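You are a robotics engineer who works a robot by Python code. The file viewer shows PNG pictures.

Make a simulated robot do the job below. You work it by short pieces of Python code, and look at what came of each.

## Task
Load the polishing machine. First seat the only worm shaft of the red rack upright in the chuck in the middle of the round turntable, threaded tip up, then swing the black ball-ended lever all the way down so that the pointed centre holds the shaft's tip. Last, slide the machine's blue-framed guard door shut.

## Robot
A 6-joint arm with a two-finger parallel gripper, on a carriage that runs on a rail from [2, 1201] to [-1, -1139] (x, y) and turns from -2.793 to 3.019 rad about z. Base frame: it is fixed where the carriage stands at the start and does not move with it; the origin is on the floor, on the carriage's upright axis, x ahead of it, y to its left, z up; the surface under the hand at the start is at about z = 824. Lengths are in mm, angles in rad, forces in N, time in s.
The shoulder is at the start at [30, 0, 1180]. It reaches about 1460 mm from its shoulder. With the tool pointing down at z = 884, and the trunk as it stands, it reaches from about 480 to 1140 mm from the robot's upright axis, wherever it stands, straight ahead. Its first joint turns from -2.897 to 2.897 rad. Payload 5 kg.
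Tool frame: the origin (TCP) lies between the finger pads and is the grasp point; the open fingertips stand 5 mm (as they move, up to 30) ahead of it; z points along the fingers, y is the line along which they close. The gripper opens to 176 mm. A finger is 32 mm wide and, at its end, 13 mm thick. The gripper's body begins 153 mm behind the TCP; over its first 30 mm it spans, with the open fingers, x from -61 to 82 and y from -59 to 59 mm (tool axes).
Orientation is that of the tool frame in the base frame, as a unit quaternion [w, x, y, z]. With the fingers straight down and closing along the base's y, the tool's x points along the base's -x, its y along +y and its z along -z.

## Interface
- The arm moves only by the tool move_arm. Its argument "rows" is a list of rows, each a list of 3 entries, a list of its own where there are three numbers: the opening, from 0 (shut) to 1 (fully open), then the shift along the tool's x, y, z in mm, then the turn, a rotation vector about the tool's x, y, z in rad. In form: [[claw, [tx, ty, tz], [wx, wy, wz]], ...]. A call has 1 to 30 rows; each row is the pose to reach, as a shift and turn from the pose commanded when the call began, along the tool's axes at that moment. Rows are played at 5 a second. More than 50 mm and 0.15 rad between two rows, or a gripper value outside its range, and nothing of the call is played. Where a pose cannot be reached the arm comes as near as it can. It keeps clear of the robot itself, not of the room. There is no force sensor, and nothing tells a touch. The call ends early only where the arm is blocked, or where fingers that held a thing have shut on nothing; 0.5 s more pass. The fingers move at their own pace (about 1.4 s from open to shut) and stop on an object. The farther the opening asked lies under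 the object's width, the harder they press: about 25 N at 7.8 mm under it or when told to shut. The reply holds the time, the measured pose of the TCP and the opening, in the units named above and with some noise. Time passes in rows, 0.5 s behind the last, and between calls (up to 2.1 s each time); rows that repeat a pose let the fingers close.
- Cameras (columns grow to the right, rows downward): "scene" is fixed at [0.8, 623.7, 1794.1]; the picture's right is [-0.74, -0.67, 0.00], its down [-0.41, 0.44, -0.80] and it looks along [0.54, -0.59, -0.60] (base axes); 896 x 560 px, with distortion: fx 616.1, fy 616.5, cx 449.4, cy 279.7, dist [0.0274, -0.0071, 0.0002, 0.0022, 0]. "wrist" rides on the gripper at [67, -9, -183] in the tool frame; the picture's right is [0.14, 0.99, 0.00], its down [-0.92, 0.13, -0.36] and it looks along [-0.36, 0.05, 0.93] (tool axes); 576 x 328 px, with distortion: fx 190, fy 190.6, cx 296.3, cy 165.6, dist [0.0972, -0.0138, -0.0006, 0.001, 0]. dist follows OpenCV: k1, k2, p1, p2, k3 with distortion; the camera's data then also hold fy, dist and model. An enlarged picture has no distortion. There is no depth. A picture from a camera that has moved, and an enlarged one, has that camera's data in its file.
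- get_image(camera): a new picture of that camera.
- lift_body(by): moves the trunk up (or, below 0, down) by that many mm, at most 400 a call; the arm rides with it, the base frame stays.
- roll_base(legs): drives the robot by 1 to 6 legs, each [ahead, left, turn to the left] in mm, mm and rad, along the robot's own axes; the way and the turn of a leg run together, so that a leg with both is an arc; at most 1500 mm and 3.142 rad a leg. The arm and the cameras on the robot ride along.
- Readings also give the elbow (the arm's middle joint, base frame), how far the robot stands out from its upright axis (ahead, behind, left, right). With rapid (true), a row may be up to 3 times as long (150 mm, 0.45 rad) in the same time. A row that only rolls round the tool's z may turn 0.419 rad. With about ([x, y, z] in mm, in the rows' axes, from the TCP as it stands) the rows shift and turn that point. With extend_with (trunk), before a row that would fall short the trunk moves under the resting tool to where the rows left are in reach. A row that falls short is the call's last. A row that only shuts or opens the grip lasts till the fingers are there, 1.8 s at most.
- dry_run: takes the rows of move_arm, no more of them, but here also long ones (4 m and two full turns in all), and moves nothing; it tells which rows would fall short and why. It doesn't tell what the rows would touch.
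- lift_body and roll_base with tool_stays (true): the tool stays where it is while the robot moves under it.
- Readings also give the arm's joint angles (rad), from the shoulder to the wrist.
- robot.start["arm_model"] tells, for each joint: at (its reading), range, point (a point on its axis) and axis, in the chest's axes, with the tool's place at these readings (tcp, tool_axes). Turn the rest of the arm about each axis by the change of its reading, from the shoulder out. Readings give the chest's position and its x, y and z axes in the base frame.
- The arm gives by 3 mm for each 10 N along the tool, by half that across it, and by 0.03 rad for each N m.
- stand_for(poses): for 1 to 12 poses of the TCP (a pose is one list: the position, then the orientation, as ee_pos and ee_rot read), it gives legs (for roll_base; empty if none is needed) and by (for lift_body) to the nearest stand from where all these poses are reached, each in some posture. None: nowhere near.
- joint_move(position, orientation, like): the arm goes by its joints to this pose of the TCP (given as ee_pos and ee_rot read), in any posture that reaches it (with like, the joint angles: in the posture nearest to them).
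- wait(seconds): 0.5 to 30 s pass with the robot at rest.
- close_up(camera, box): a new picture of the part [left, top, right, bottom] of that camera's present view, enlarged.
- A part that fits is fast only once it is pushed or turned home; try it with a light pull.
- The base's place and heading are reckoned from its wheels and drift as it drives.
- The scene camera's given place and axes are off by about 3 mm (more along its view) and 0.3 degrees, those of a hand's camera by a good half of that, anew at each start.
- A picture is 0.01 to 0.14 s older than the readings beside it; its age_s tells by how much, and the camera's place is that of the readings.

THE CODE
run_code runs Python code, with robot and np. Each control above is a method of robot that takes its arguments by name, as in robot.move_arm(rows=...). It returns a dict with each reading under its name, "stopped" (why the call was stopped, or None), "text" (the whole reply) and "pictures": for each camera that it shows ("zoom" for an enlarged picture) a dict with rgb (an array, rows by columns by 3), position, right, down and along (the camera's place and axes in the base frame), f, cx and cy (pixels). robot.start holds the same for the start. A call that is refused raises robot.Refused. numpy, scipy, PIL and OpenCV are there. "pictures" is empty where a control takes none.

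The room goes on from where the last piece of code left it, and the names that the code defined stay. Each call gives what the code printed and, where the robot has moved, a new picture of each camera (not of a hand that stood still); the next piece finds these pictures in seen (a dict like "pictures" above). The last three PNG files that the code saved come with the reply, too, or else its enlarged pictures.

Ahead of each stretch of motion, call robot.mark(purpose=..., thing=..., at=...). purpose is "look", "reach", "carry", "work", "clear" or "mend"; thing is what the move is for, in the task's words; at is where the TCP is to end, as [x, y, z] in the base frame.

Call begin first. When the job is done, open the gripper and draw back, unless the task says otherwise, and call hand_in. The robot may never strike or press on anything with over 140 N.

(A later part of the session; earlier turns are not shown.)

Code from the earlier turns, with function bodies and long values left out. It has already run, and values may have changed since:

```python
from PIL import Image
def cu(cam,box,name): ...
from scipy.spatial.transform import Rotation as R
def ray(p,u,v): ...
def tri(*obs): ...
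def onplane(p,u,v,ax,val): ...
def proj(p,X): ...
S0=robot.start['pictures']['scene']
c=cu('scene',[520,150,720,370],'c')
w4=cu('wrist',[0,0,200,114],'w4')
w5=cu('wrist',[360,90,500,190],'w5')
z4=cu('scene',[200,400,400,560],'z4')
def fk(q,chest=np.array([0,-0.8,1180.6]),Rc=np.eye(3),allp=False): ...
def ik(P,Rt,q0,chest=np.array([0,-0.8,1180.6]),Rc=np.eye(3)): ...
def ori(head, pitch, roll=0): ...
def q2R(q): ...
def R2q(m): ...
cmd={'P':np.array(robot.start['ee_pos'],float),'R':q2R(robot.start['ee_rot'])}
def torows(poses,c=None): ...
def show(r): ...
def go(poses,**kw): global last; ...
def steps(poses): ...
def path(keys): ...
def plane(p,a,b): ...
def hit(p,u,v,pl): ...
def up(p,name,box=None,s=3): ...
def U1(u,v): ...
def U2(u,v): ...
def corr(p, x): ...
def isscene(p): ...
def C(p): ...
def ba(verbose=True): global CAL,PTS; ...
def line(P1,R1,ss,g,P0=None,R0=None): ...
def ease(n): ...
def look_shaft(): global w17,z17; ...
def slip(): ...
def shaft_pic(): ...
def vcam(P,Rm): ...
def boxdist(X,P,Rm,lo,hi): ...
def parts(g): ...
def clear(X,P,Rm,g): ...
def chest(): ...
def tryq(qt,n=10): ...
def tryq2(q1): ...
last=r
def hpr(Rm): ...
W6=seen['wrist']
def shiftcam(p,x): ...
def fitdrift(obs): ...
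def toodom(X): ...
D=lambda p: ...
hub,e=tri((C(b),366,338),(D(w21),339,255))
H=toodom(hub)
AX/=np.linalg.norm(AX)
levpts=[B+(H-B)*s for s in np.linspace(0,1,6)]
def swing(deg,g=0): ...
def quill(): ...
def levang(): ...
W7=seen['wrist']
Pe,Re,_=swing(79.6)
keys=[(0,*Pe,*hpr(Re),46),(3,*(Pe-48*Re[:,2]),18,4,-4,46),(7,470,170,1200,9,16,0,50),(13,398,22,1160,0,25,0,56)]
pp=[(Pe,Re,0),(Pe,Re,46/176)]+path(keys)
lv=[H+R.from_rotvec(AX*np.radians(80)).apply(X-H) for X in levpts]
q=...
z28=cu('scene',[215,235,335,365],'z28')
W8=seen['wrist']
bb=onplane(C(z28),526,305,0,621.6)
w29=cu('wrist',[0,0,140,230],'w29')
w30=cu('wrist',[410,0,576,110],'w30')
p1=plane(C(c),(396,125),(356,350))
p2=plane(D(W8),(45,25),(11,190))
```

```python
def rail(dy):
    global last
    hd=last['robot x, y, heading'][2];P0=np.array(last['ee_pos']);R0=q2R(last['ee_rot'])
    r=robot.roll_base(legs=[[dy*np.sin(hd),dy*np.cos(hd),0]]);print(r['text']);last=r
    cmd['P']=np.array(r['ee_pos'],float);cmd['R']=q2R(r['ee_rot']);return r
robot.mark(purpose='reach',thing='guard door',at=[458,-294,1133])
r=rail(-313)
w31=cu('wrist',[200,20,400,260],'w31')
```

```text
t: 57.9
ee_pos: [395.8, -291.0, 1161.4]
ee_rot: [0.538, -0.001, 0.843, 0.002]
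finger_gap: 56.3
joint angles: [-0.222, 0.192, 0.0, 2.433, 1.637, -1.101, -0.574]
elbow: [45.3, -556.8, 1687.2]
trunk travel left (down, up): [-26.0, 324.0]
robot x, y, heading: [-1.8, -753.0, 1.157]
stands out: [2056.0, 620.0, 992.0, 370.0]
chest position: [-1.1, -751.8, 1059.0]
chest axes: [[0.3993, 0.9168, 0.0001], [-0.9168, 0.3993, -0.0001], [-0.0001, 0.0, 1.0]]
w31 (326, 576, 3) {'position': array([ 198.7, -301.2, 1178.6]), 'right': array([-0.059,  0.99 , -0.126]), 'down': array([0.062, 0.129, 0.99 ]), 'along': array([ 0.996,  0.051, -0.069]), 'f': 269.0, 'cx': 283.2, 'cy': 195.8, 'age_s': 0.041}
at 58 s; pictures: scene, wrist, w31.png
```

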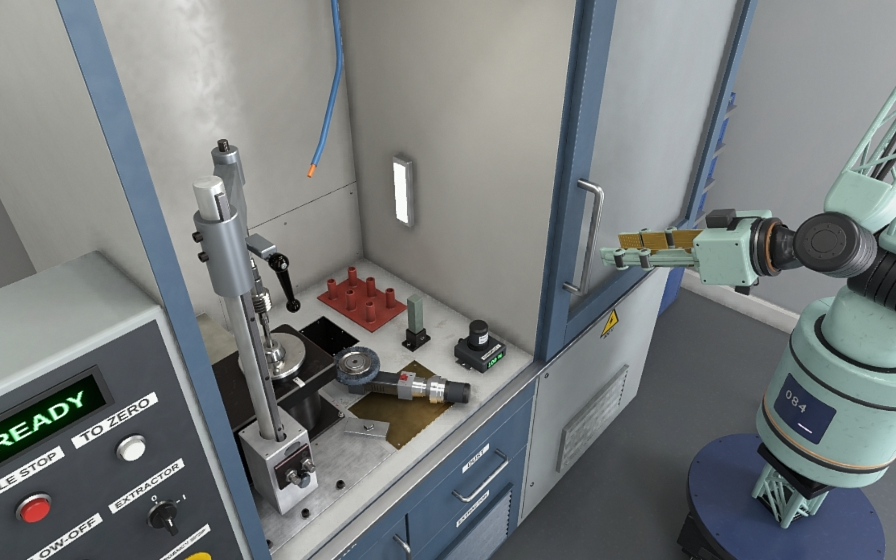

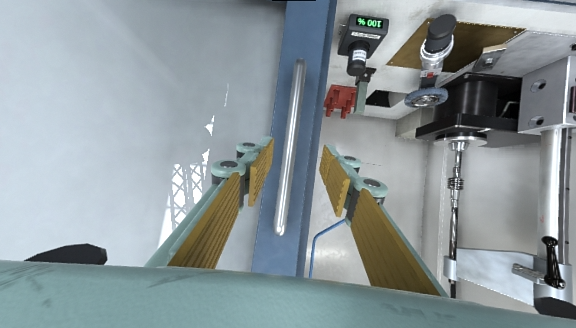

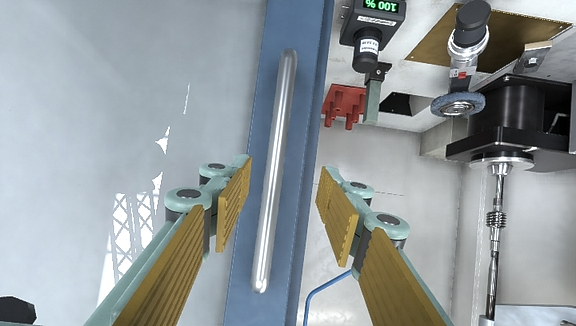

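```python
W9=seen['wrist']
p3=plane(C(w31),(288,65),(261,280))
def isect(p1,p2,z):
    A=np.array([p1[1][:2],p2[1][:2]]);rhs=[p1[1]@p1[0]-p1[1][2]*z,p2[1]@p2[0]-p2[1][2]*z]
    return np.r_[np.linalg.solve(A,rhs),z]
p2=plane(C(w29),(79,45),(30,268))
for z in (1030,1130,1230): print(isect(p1,p3,z),isect(p2,p3,z))
# track direction: sill's bright front edge in scene pictures
for p,uv in [(z4,(560,562)),(z4,(895,270)),(c,(255,560)),(c,(630,216))]: print(onplane(C(p),*uv,2,820))
for uv in [(393,61),(30,5)]: print(onplane(C(w5),*uv,2,820))
for uv in [(575,187),(250,135)]: print(onplane(C(w4),*uv,2,820))
print('door lead edge',isect(plane(C(c),(262,530),(322,0)),plane(C(w31),(323,10),(287,320)),1130))
print('post',onplane(C(w30),436,27,2,822),onplane(C(w30),474,28,2,822))
```

```text
[ 467.103 -299.151 1030.   ] [ 466.449 -299.157 1030.   ]
[ 465.956 -298.702 1130.   ] [ 466.25  -298.699 1130.   ]
[ 464.808 -298.254 1230.   ] [ 466.051 -298.242 1230.   ]
[500.073 357.977 820.   ]
[495.179 139.298 820.   ]
[ 495.677 -234.292  820.   ]
[ 498.231 -971.851  820.   ]
[507.406 450.019 820.   ]
[506.512 152.717 820.   ]
[ 506.253 -176.568  820.   ]
[ 504.067 -437.455  820.   ]
door lead edge [ 514.391 -263.15  1130.   ]
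post [520.509 419.567 822.   ] [517.068 439.915 822.   ]
at 58 s; pictures: none, as the robot has not moved
```

```python
Rd=ori(0,25);Pd=np.array([466.2,-298.7,1128])-12*Rd[:,2]+[1.5,0,0]
robot.mark(purpose='reach',thing='guard door',at=Pd.tolist())
pp=line(Pd,Rd,ease(4),56/176)+[(Pd,Rd,0)]
print(robot.dry_run(rows=torows(pp+[(Pd+[0,d,0],Rd,0) for d in range(40,640,40)]))['text'])
r=go(pp)
z32=cu('scene',[540,190,700,320],'z32')
```

```text
every row is in reach
stopped None
t 59.9
ee_pos [456.4, -300.2, 1132.7]
ee_rot [0.536, 0.002, 0.844, -0.001]
finger_gap 18.0
joint angles [-0.086, 0.248, 0.0, 2.442, 1.489, -1.037, -0.504]
elbow [76.2, -532.3, 1677.0]
chest position [-1.0, -752.3, 1059.0]
robot x, y, heading [-2.7, -754.1, 1.158]
err [-0.424 -1.5   -0.371] [ 0.     0.003 -0.004]
z32 (563, 896, 3) {'position': array([   0.8,  623.7, 1794.1]), 'right': array([-0.739, -0.674,  0.   ]), 'down': array([-0.406,  0.444, -0.799]), 'along': array([ 0.539, -0.59 , -0.602]), 'f': 2675.3, 'cx': -288.5, 'cy': 388.5, 'age_s': 0.052}
at 60 s; pictures: scene, wrist, z32.png
```

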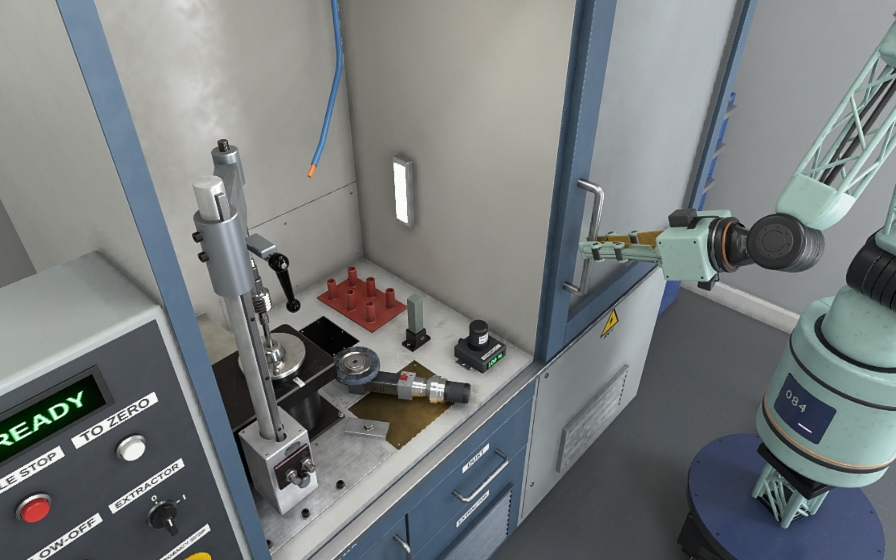

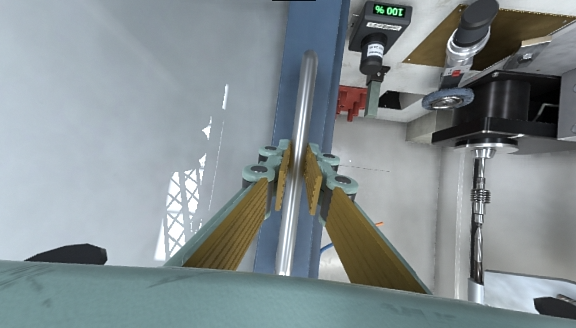

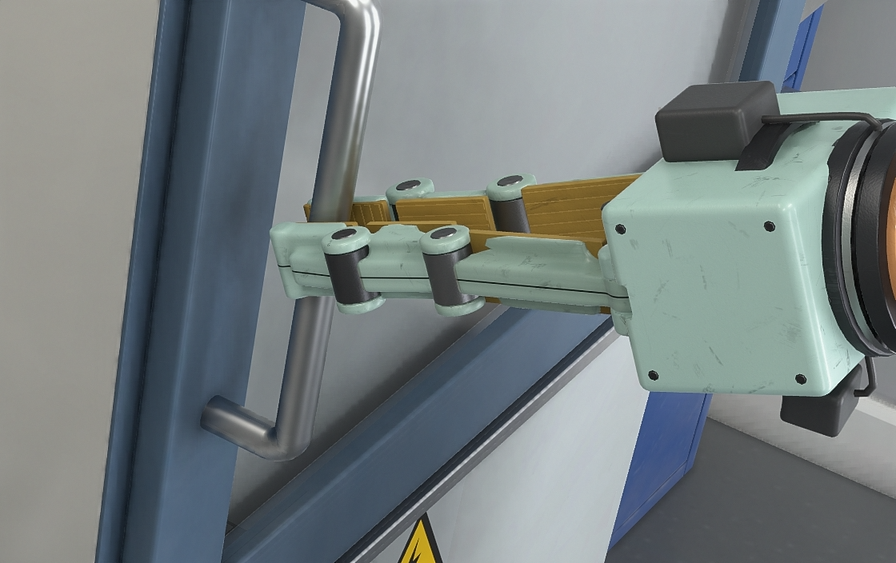

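```python
robot.mark(purpose='work',thing='guard door',at=[457,390,1133])
r=rail(300)
```

```text
t: 70.8
ee_pos: [456.4, -1.9, 1132.0]
ee_rot: [0.536, 0.002, 0.844, -0.002]
finger_gap: 18.0
joint angles: [-0.084, 0.25, 0.0, 2.44, 1.491, -1.04, -0.503]
elbow: [75.0, -236.0, 1679.2]
trunk travel left (down, up): [-26.0, 324.0]
robot x, y, heading: [-7.5, -455.7, 1.16]
stands out: [1785.0, 893.0, 869.0, 485.0]
chest position: [-0.2, -455.0, 1058.7]
chest axes: [[0.3964, 0.9181, 0.0], [-0.9181, 0.3964, 0.0001], [0.0001, 0.0, 1.0]]
at 71 s; pictures: scene, wrist
```

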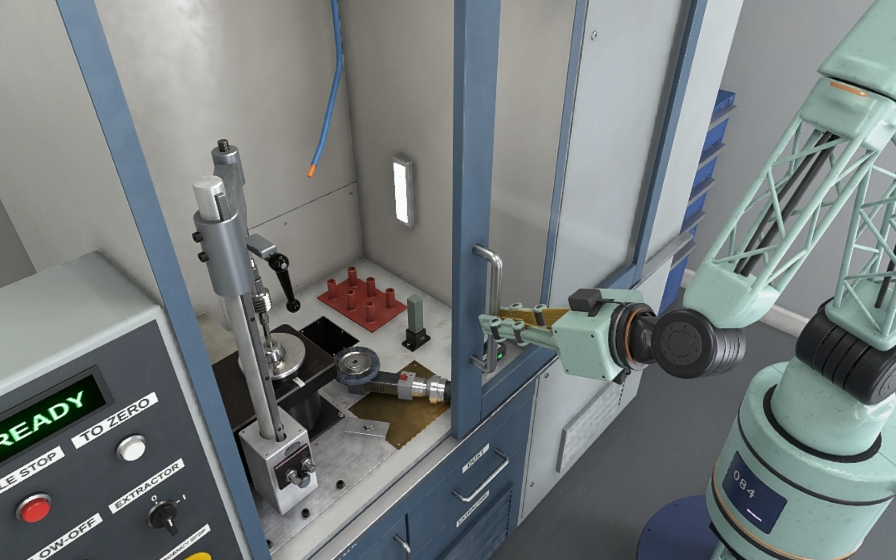

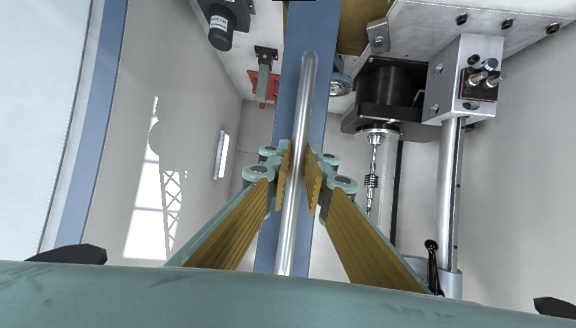

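```python
P1=np.array([458.0,365,1132.5])
pp=line(P1,Rd,ease(18),0);print(steps(pp));t=robot.dry_run(rows=torows(pp+[(P1+[0,70,0],Rd,0)]))['text'];print(t)
if t.startswith('every'):
    robot.mark(purpose='work',thing='guard door',at=P1.tolist())
    r=go(pp)
    w33=cu('wrist',[250,0,450,140],'w33')
```

```text
(np.float64(30.449494754951754), 0.0005256307533839197)
every row is in reach
stopped None
t 74.6
ee_pos [456.1, 365.0, 1133.5]
ee_rot [0.536, 0.002, 0.844, -0.002]
finger_gap 18.0
joint angles [-0.229, 0.642, 0.0, 1.655, 1.805, -1.161, -0.932]
elbow [86.1, -10.0, 1553.1]
chest position [-0.2, -455.1, 1058.7]
robot x, y, heading [-7.4, -455.8, 1.16]
err [-1.9  0.   1. ] [-0.001  0.003 -0.006]
w33 (326, 576, 3) {'position': array([ 261.8,  356.2, 1150.7]), 'right': array([-0.053,  0.991, -0.126]), 'down': array([0.064, 0.129, 0.99 ]), 'along': array([ 0.997,  0.044, -0.07 ]), 'f': 473.2, 'cx': 163.9, 'cy': 386.3, 'age_s': 0.023}
at 75 s; pictures: scene, wrist, w33.png
```

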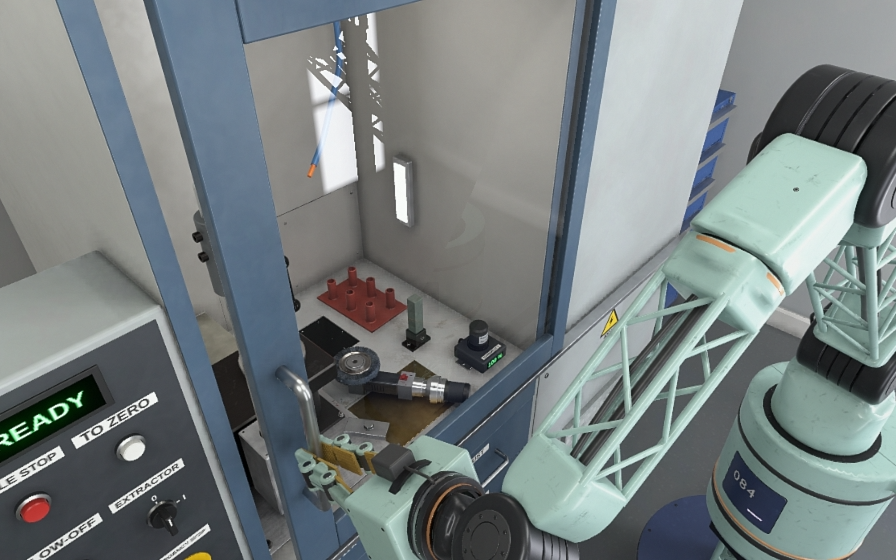

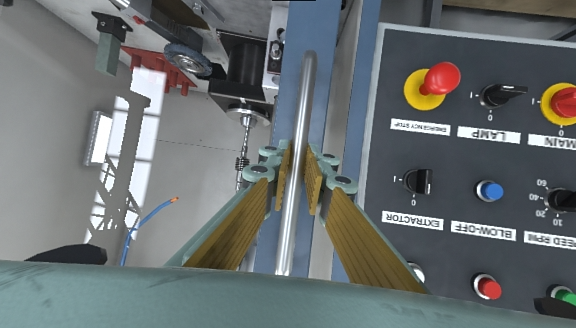

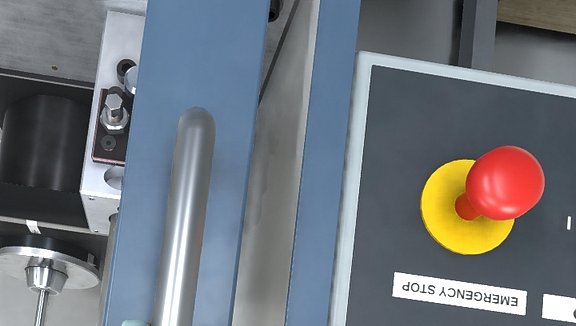

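```python
print('door lead',onplane(C(w33),251,160,0,511),'post in',onplane(C(w33),304,160,0,533),'post out',onplane(C(w33),345,160,0,533))
Sx=seen['scene']
z34=cu('scene',[510,280,610,380],'z34')
print('trail',onplane(C(Sx),564,340,0,511),onplane(C(Sx),616,0,0,511),'lead',onplane(C(Sx),155,0,0,511))
print('right post',onplane(C(S0),534,355,0,533),onplane(C(S0),577,0,0,533),onplane(C(S0),587,0,0,533))
print('left post',onplane(C(S0),92,0,0,533),onplane(C(S0),65,0,0,533))
```

```text
door lead [511.    399.867 999.855] post in [533.    435.878 981.572] post out [533.    461.063 977.589]
z34 (563, 896, 3) {'position': array([   0.8,  623.7, 1794.1]), 'right': array([-0.739, -0.674,  0.   ]), 'down': array([-0.406,  0.444, -0.799]), 'along': array([ 0.539, -0.59 , -0.602]), 'f': 3478.9, 'cx': -174.8, 'cy': -1.9, 'age_s': 0.054}
trail [ 511.    -334.213  828.822] [ 511.    -330.65  1558.413] lead [ 511.     398.887 1679.269]
right post [ 533.    -247.761  828.282] [ 533.    -250.667 1568.673] [ 533.    -279.803 1563.761]
left post [ 533.     436.198 1681.759] [ 533.     454.486 1684.651]
at 75 s; pictures: z34.png
```

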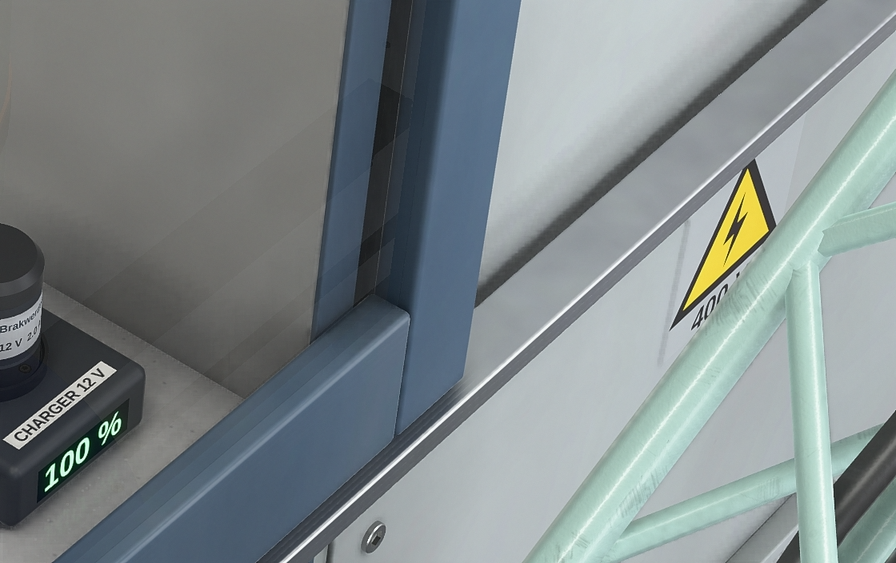

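```python
robot.mark(purpose='work',thing='guard door',at=[458,425,1132.5])
for ys in ([372,385,398,407,411],[416,420],[424,428],[431,434],[437,440]):
    r=go([(np.array([458.,y,1132.5]),Rd,0) for y in ys])
    lag=cmd['P'][1]-r['ee_pos'][1];print('>> lag',lag)
    if r['stopped'] or lag>2.8: break
w35=cu('wrist',[250,0,450,140],'w35')
```

```text
stopped None
t 76.0
ee_pos [457.3, 410.5, 1132.9]
ee_rot [0.536, 0.001, 0.844, -0.001]
finger_gap 18.0
joint angles [-0.237, 0.7, 0.0, 1.532, 1.838, -1.183, -0.998]
elbow [88.8, 20.1, 1528.4]
chest position [-0.4, -455.4, 1058.7]
robot x, y, heading [-7.4, -455.8, 1.16]
err [-0.7 -0.5  0.4] [-0.001  0.003 -0.003]
>> lag 0.5
stopped None
t 76.8
ee_pos [457.0, 422.7, 1132.6]
ee_rot [0.536, 0.0, 0.844, 0.0]
finger_gap 18.0
joint angles [-0.239, 0.712, 0.0, 1.503, 1.843, -1.185, -1.016]
elbow [85.6, 25.0, 1519.6]
chest position [-0.3, -454.6, 1058.7]
robot x, y, heading [-7.4, -455.5, 1.162]
err [-1.   2.7  0.1] [0.    0.003 0.   ]
>> lag -2.6999999999999886
stopped None
t 77.5
ee_pos [457.5, 424.9, 1132.8]
ee_rot [0.536, 0.0, 0.844, 0.001]
finger_gap 18.0
joint angles [-0.241, 0.717, 0.0, 1.496, 1.843, -1.187, -1.019]
elbow [89.7, 26.7, 1520.7]
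chest position [-0.3, -455.4, 1058.7]
robot x, y, heading [-7.4, -456.0, 1.16]
err [-0.5 -3.1  0.3] [0.002 0.003 0.001]
>> lag 3.1000000000000227
w35 (326, 576, 3) {'position': array([ 261.8,  414.3, 1151.8]), 'right': array([-0.059,  0.99 , -0.127]), 'down': array([0.063, 0.13 , 0.99 ]), 'along': array([ 0.996,  0.051, -0.07 ]), 'f': 473.2, 'cx': 163.9, 'cy': 386.3, 'age_s': 0.033}
at 77 s; pictures: scene, wrist, w35.png
```

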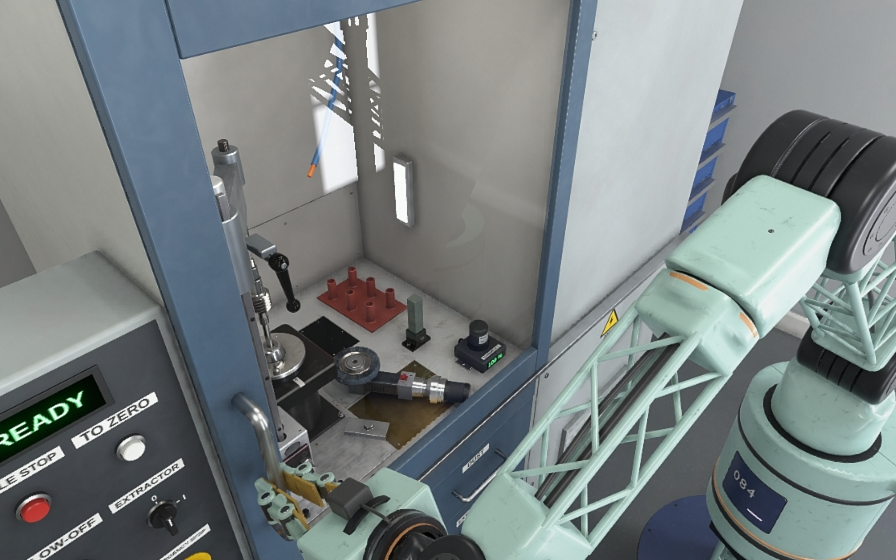

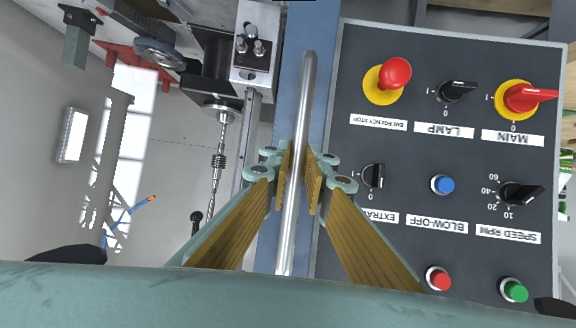

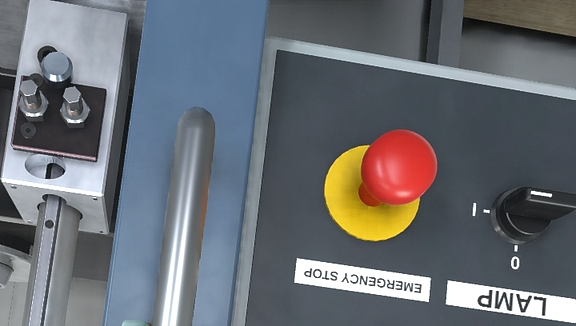

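```python
zb=robot.close_up(camera='scene',box=[120,240,300,440])['pictures']['zoom']
Pq=np.array([458.,425.5,1132.5]);Pend=np.array([355.,415,1165])
robot.mark(purpose='clear',thing='guard door',at=Pend.tolist())
pp=[(Pq,Rd,0),(Pq,Rd,56/176)]+line(Pend,Rd,ease(5),56/176,P0=Pq,R0=Rd)
t=robot.dry_run(rows=torows(pp))['text'];print(t)
if t.startswith('every'):
    r=go(pp)
za=robot.close_up(camera='scene',box=[120,240,300,440])['pictures']['zoom']
Image.fromarray(np.hstack([zb['rgb'][:,150:700],za['rgb'][:,150:700]])).save('cmp.png')
z36=cu('scene',[215,130,335,370],'z36')
w36=cu('wrist',[170,90,300,260],'w36')
```

```text
every row is in reach
stopped None
t 79.9
ee_pos [352.1, 416.4, 1165.6]
ee_rot [0.536, -0.001, 0.844, 0.002]
finger_gap 55.9
joint angles [-0.361, 0.661, 0.0, 1.532, 1.911, -1.283, -1.007]
elbow [33.3, 8.8, 1546.3]
chest position [-0.2, -455.1, 1058.7]
robot x, y, heading [-7.5, -455.8, 1.16]
err [-2.9  1.4  0.6] [0.002 0.003 0.004]
z36 (563, 896, 3) {'position': array([   0.8,  623.7, 1794.1]), 'right': array([-0.739, -0.674,  0.   ]), 'down': array([-0.406,  0.444, -0.799]), 'along': array([ 0.539, -0.59 , -0.602]), 'f': 1448.6, 'cx': 857.5, 'cy': 351.2, 'age_s': 0.093}
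w36 (326, 576, 3) {'position': array([ 155.8,  404.1, 1183.4]), 'right': array([-0.058,  0.991, -0.124]), 'down': array([0.064, 0.128, 0.99 ]), 'along': array([ 0.996,  0.05 , -0.071]), 'f': 372.6, 'cx': 403.7, 'cy': 145.5, 'age_s': 0.028}
at 80 s; pictures: scene, wrist, cmp.png, z36.png, w36.png
```

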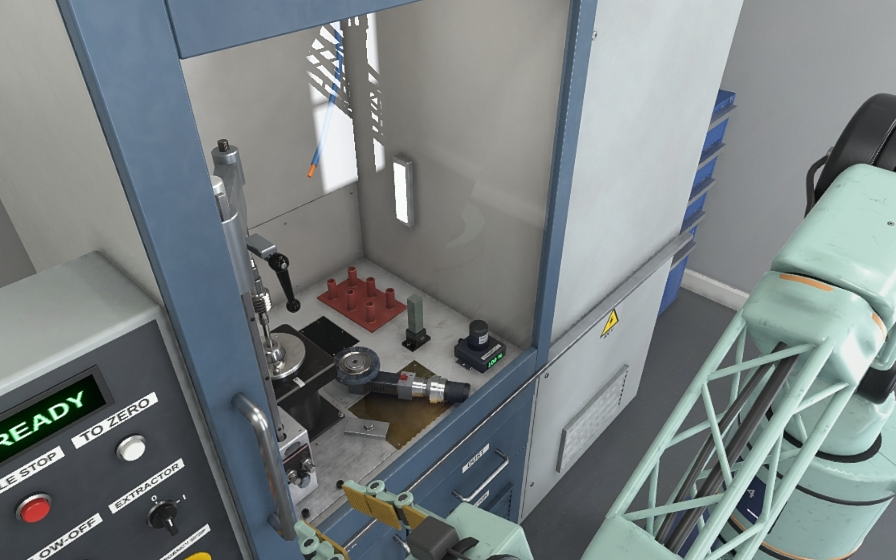

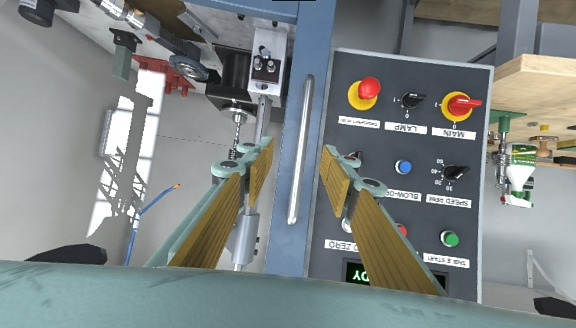

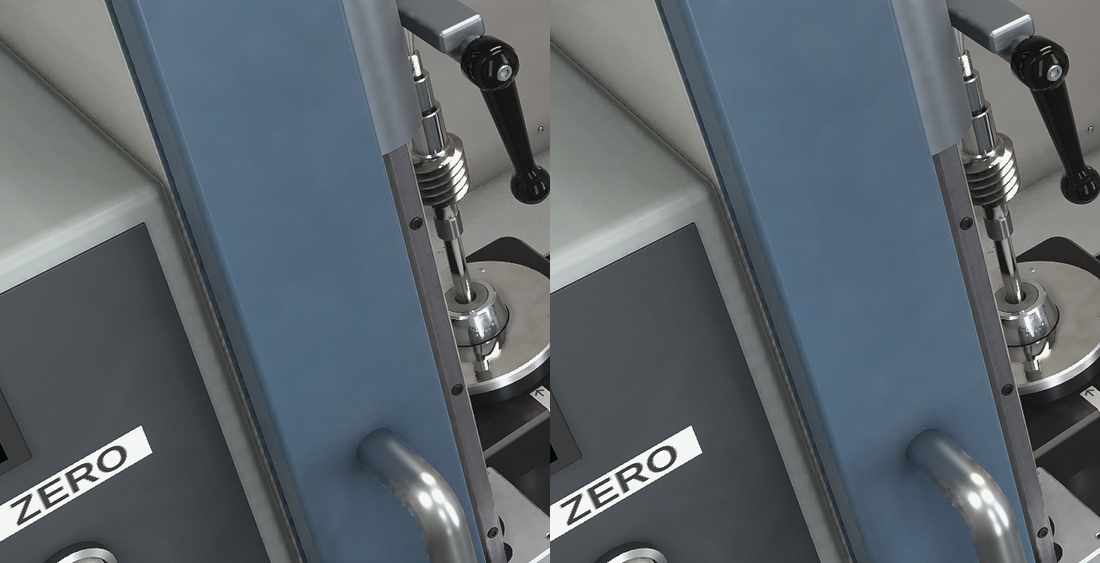

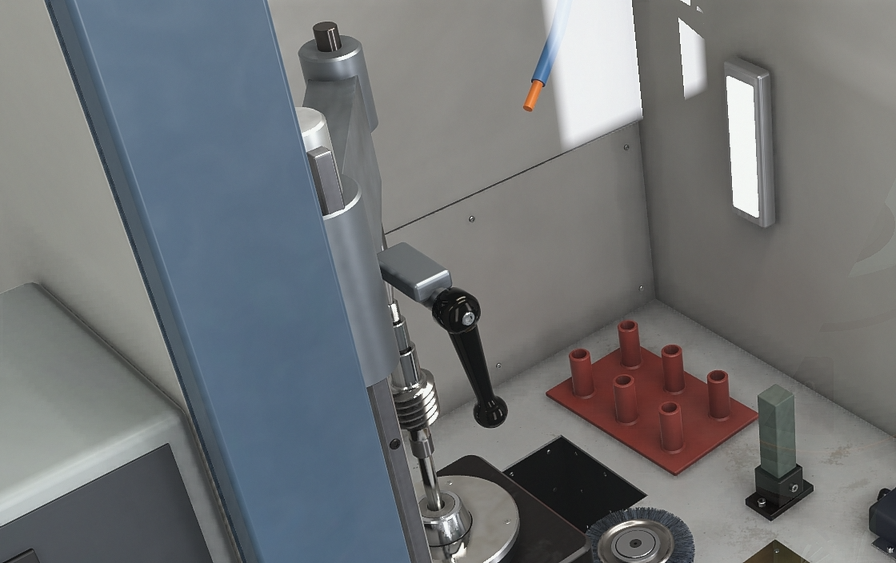

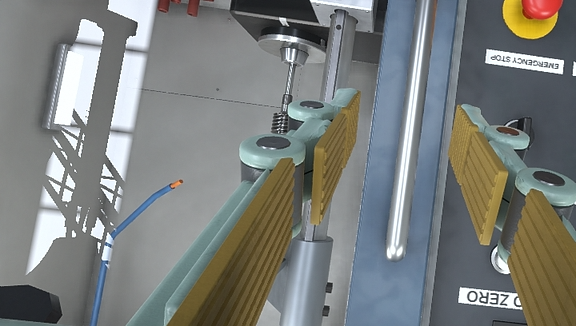

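Request:
hand_in()

```text
Handed in.
```

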